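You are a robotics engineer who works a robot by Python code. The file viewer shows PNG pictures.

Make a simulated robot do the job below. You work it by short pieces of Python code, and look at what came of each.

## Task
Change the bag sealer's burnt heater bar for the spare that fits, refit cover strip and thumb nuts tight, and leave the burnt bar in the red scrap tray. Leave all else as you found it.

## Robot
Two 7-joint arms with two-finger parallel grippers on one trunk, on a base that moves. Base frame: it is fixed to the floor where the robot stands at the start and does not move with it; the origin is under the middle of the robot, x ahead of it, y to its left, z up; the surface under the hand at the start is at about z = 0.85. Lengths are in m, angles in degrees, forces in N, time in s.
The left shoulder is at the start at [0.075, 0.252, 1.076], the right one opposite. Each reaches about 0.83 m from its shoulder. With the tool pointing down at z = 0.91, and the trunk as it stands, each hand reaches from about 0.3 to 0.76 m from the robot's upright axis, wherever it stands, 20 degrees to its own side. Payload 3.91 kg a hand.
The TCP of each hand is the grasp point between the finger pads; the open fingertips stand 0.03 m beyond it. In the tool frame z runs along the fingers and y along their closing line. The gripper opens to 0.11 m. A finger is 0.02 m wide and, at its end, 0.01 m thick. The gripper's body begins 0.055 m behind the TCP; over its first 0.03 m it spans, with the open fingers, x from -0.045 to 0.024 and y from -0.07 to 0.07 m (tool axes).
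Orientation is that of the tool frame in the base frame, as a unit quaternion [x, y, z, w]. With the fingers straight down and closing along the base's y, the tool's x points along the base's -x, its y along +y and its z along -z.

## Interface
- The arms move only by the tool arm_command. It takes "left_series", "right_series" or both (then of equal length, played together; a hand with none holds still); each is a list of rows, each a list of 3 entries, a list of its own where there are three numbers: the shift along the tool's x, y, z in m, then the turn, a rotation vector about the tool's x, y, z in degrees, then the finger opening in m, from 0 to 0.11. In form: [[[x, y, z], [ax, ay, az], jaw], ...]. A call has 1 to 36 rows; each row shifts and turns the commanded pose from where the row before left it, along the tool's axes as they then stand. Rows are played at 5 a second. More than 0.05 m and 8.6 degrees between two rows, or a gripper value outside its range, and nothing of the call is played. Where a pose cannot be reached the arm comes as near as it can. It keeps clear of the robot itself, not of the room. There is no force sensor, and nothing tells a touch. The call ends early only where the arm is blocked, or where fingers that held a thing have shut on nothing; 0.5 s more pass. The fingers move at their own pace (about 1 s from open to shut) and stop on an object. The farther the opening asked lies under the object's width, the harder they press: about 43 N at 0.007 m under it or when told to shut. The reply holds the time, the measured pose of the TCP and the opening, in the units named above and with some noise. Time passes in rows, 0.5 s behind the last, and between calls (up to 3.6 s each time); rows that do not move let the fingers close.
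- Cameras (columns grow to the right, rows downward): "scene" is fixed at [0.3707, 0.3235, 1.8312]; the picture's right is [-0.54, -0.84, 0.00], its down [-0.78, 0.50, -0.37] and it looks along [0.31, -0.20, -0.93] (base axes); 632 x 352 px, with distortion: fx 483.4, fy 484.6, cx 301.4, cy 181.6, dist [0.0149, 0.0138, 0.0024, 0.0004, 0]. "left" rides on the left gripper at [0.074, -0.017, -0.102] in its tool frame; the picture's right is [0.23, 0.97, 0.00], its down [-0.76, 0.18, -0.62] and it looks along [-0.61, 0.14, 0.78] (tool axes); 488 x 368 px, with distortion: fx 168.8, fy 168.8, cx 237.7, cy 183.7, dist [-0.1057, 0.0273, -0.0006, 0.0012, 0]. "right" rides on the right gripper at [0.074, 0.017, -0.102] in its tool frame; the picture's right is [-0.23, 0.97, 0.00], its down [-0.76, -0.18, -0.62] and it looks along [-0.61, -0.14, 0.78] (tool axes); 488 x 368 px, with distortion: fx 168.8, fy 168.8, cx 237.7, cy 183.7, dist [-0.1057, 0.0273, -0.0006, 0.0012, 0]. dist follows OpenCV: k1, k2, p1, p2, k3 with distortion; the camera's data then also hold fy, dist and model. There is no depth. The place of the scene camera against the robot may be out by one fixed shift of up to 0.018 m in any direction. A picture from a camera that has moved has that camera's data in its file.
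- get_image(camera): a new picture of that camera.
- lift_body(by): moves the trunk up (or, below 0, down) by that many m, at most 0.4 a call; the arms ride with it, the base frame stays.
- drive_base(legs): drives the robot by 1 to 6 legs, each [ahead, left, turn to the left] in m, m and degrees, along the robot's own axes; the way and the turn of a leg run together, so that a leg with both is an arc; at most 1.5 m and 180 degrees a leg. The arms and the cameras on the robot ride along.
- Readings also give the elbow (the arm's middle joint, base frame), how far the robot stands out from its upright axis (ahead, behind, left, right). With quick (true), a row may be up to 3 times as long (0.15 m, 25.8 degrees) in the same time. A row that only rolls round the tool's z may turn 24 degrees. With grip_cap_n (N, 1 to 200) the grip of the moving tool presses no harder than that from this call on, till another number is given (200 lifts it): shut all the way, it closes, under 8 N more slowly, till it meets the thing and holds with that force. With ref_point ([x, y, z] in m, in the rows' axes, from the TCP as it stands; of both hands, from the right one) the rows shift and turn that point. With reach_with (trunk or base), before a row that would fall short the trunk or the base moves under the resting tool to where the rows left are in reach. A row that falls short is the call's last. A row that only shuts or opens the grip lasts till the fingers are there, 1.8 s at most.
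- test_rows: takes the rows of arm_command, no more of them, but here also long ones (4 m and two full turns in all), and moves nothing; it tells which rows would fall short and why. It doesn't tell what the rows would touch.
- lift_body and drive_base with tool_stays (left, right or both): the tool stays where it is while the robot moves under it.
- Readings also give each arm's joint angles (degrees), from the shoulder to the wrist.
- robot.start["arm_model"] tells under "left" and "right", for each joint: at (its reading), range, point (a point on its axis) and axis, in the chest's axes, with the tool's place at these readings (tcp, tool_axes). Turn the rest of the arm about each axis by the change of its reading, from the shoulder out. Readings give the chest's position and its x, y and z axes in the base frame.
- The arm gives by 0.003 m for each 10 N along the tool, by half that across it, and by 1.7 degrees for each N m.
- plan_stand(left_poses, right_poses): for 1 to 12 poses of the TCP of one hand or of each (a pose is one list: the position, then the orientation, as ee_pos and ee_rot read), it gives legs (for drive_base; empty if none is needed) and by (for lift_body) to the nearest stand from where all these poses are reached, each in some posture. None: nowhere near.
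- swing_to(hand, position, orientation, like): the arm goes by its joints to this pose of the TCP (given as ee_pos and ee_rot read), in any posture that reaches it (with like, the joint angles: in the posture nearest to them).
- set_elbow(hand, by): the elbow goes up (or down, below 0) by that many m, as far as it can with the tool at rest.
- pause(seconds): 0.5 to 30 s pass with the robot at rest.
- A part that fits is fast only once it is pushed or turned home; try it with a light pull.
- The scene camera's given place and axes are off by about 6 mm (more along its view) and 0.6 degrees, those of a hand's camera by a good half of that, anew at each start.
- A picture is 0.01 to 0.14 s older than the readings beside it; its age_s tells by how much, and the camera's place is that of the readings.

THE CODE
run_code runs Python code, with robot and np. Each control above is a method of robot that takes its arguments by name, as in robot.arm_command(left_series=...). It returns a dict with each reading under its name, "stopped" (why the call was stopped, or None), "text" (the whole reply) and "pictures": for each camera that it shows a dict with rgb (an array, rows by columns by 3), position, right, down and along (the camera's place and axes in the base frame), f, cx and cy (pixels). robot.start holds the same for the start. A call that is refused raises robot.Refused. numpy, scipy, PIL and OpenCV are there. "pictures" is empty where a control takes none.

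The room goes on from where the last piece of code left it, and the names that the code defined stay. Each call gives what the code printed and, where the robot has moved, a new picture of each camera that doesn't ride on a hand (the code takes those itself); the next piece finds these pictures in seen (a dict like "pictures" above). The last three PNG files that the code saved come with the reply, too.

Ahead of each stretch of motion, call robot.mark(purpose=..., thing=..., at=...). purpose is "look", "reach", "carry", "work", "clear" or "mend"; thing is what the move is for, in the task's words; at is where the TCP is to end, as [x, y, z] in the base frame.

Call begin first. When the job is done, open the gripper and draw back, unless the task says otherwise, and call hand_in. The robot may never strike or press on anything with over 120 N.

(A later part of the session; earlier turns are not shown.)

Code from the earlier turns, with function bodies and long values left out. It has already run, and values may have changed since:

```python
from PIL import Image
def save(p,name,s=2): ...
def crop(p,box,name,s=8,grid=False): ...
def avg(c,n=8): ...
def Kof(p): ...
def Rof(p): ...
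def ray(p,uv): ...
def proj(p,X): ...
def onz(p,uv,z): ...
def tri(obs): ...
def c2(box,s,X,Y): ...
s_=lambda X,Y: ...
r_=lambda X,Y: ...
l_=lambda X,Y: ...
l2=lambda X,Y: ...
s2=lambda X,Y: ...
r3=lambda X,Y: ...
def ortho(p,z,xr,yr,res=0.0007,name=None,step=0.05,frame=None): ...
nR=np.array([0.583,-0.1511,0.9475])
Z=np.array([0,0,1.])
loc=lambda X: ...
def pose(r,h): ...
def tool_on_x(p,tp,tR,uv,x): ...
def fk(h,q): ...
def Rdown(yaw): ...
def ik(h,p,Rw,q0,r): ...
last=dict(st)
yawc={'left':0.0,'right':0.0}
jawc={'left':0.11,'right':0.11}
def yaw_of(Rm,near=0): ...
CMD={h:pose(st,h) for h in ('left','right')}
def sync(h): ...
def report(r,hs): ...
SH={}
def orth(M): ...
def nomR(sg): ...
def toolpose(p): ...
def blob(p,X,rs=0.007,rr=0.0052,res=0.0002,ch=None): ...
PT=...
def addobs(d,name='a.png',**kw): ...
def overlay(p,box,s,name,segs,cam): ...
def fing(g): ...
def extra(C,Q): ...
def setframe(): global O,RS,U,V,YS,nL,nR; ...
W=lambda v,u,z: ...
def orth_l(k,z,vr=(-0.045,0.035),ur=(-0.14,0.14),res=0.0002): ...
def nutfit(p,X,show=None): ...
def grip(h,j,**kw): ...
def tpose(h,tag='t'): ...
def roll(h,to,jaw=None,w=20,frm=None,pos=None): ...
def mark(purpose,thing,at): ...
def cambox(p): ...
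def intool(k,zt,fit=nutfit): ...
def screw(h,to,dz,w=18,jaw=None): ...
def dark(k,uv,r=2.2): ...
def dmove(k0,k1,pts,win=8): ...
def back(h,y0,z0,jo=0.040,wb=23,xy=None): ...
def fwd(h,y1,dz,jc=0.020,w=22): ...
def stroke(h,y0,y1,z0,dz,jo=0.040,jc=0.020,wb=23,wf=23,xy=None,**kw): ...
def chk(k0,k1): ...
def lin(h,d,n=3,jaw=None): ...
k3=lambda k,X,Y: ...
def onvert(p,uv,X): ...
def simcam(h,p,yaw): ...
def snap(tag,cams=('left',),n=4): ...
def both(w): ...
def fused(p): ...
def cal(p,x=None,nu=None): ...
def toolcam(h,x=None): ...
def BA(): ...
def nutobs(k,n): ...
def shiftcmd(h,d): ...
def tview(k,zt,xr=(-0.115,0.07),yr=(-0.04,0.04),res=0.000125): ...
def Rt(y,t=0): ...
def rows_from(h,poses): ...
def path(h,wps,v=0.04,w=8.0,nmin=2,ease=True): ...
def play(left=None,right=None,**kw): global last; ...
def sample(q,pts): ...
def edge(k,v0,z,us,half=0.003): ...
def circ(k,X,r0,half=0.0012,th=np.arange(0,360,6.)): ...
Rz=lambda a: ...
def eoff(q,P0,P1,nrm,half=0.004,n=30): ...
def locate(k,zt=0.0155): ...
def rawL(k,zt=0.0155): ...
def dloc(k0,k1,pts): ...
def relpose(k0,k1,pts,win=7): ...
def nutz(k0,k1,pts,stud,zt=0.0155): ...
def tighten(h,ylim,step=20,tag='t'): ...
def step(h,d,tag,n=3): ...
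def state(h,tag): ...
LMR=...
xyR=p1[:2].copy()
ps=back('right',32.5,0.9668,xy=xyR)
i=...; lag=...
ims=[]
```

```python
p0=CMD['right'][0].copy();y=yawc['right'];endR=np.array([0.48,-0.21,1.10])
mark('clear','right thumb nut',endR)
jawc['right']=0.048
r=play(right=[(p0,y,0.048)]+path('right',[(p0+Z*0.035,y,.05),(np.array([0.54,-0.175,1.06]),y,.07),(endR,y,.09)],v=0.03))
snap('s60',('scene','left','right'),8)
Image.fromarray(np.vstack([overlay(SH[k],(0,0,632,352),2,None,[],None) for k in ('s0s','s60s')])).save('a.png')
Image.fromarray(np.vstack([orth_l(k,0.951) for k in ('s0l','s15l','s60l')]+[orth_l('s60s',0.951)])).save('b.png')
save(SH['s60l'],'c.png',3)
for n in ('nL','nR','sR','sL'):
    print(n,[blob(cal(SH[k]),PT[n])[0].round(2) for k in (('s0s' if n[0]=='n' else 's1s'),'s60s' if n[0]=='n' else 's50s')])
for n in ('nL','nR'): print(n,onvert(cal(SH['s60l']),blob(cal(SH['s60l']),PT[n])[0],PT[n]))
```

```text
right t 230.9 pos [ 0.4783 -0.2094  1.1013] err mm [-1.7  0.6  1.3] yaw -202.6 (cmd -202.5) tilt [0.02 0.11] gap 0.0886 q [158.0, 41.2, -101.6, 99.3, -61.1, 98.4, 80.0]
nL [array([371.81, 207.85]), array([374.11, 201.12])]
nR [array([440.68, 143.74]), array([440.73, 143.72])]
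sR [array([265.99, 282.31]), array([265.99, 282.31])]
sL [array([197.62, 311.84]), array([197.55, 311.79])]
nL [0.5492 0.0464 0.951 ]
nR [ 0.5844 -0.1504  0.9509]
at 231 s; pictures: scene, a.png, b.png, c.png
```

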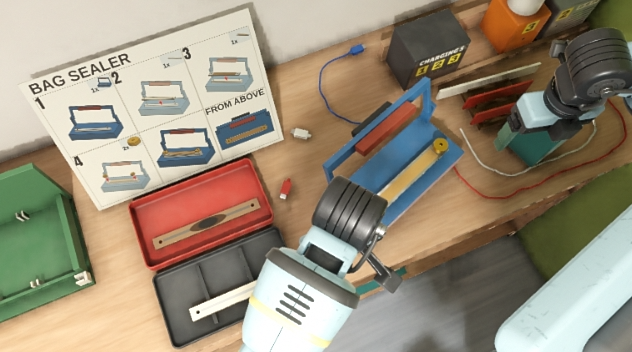

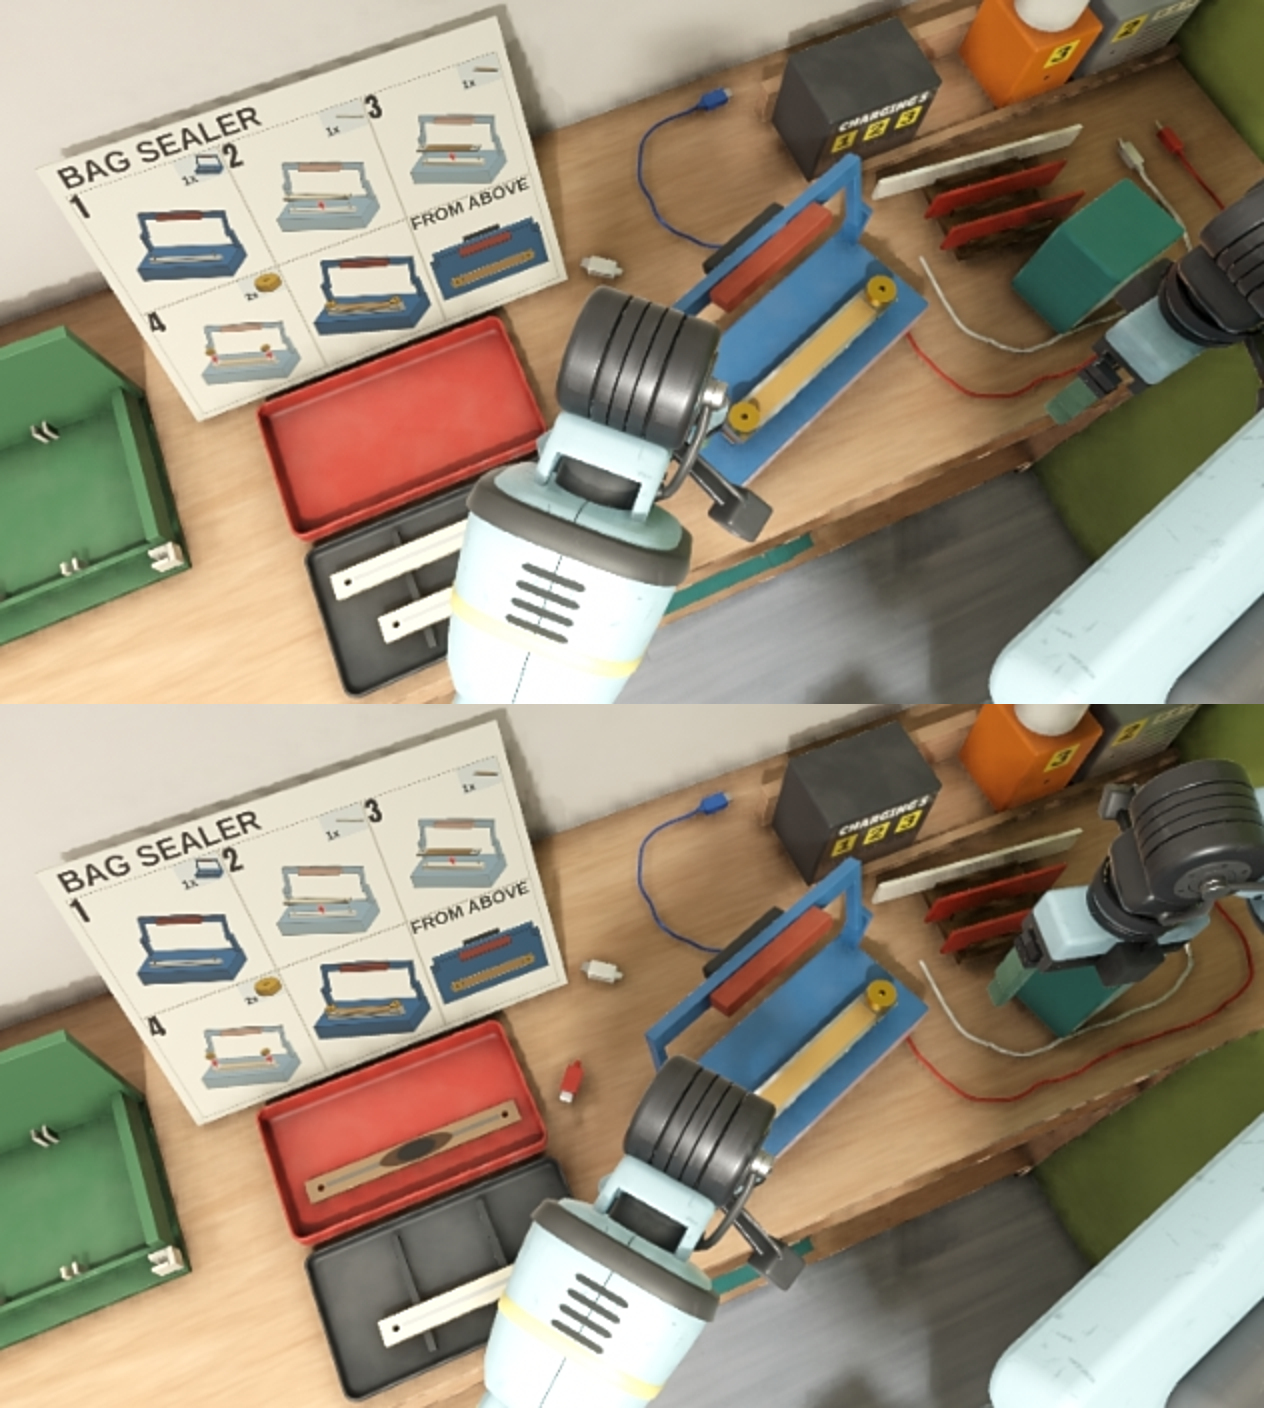

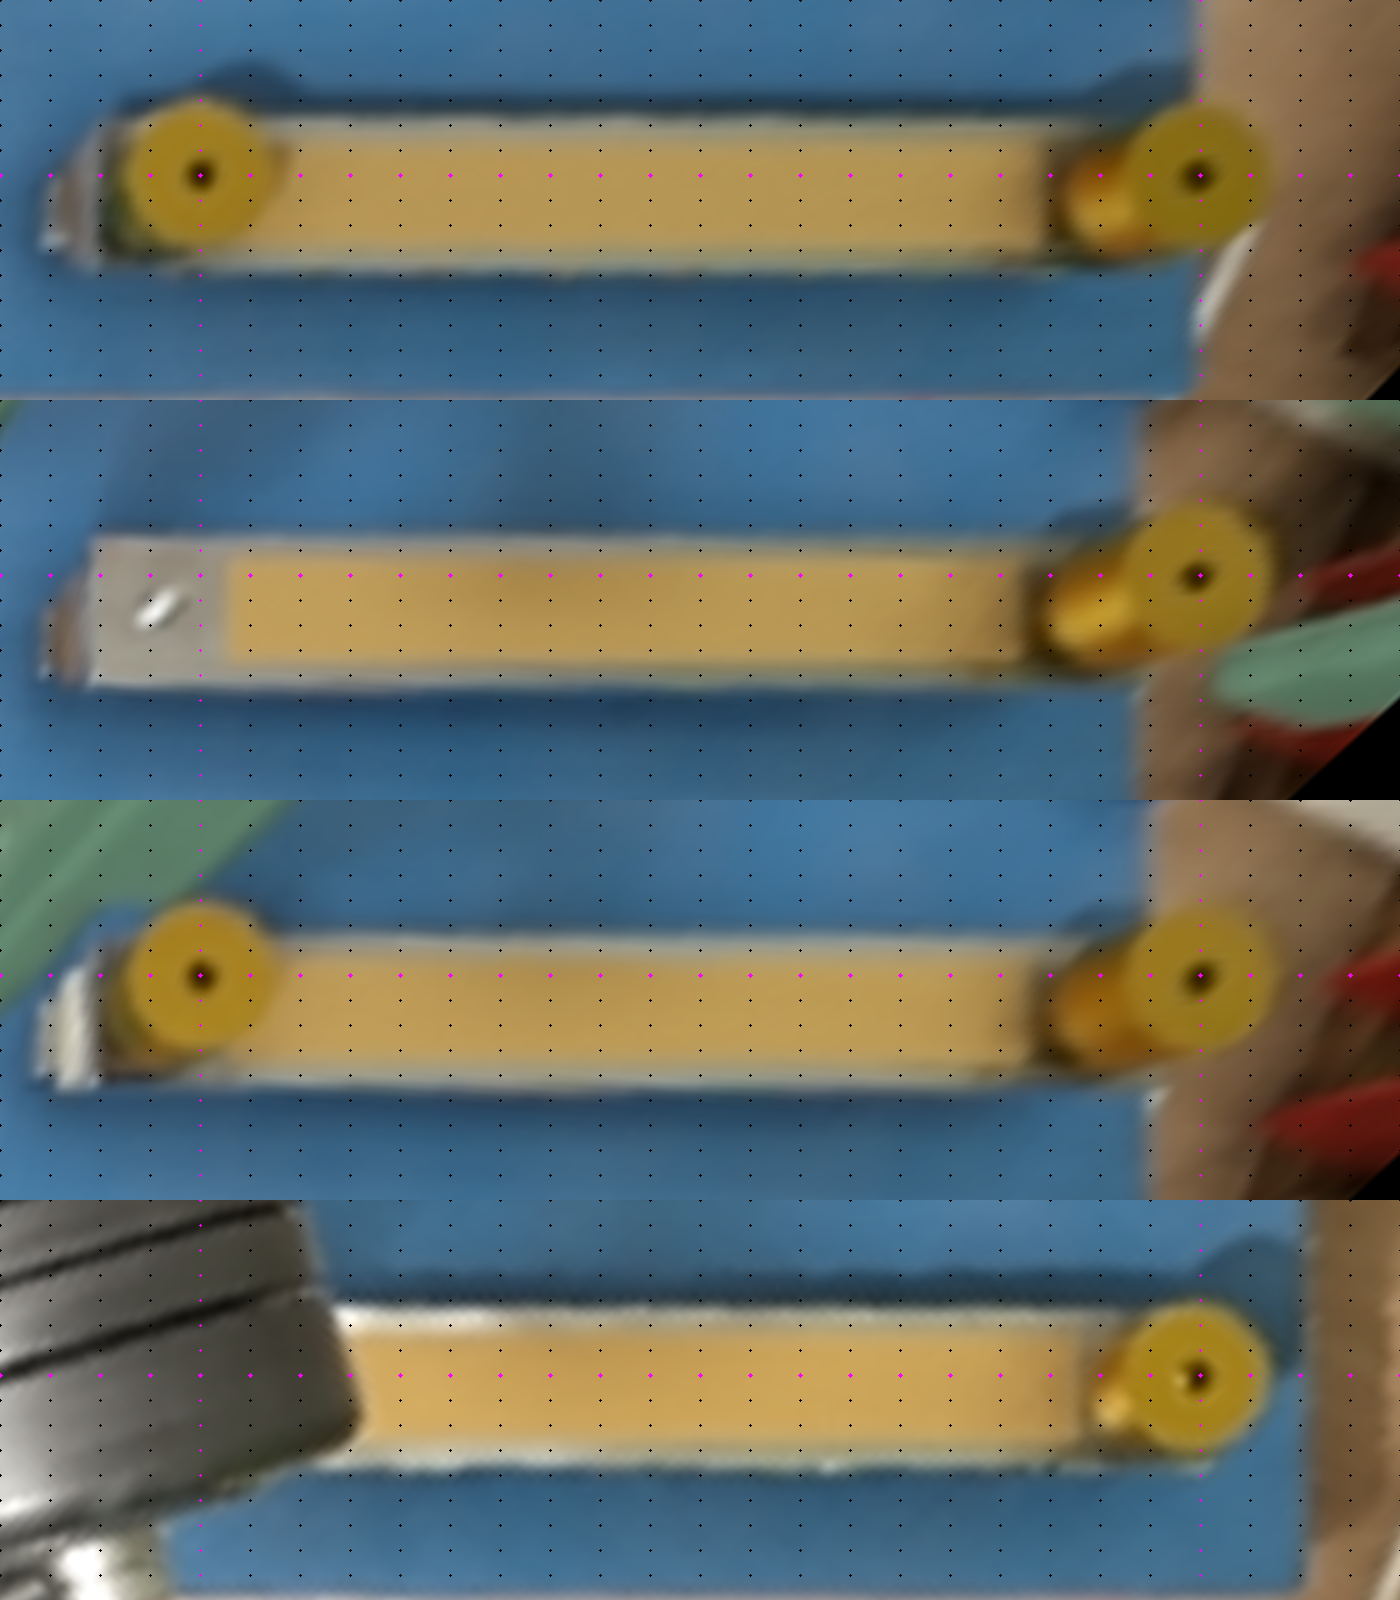

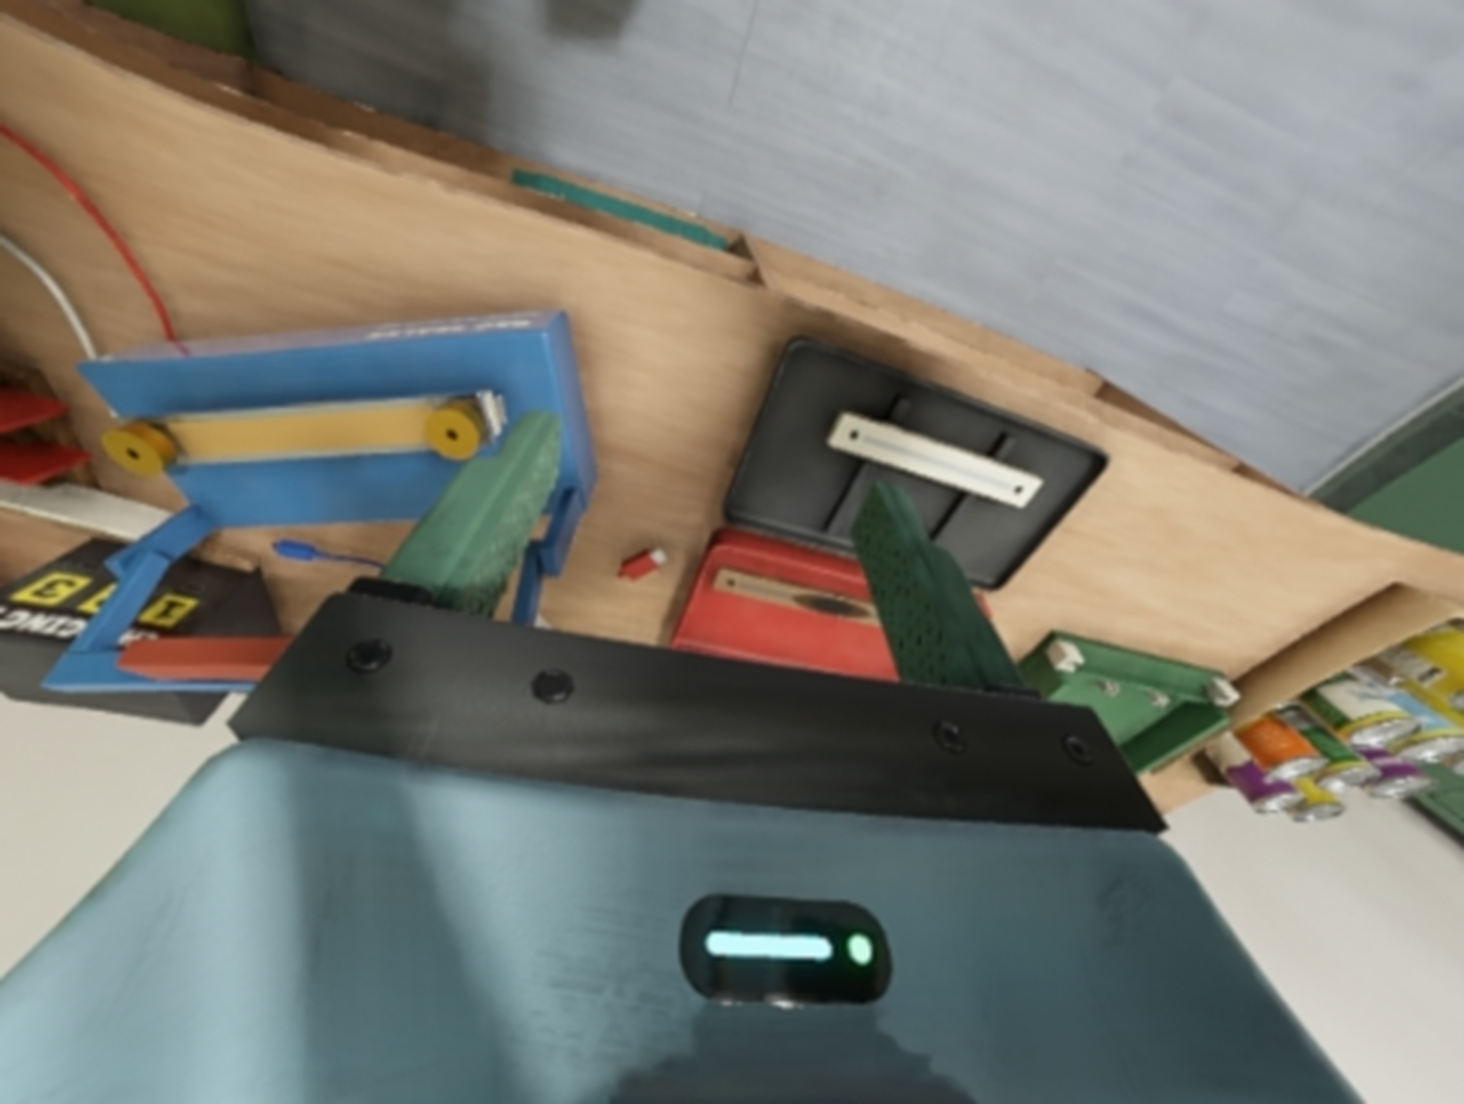

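Request:
hand_in()

```text
Handed in.
```

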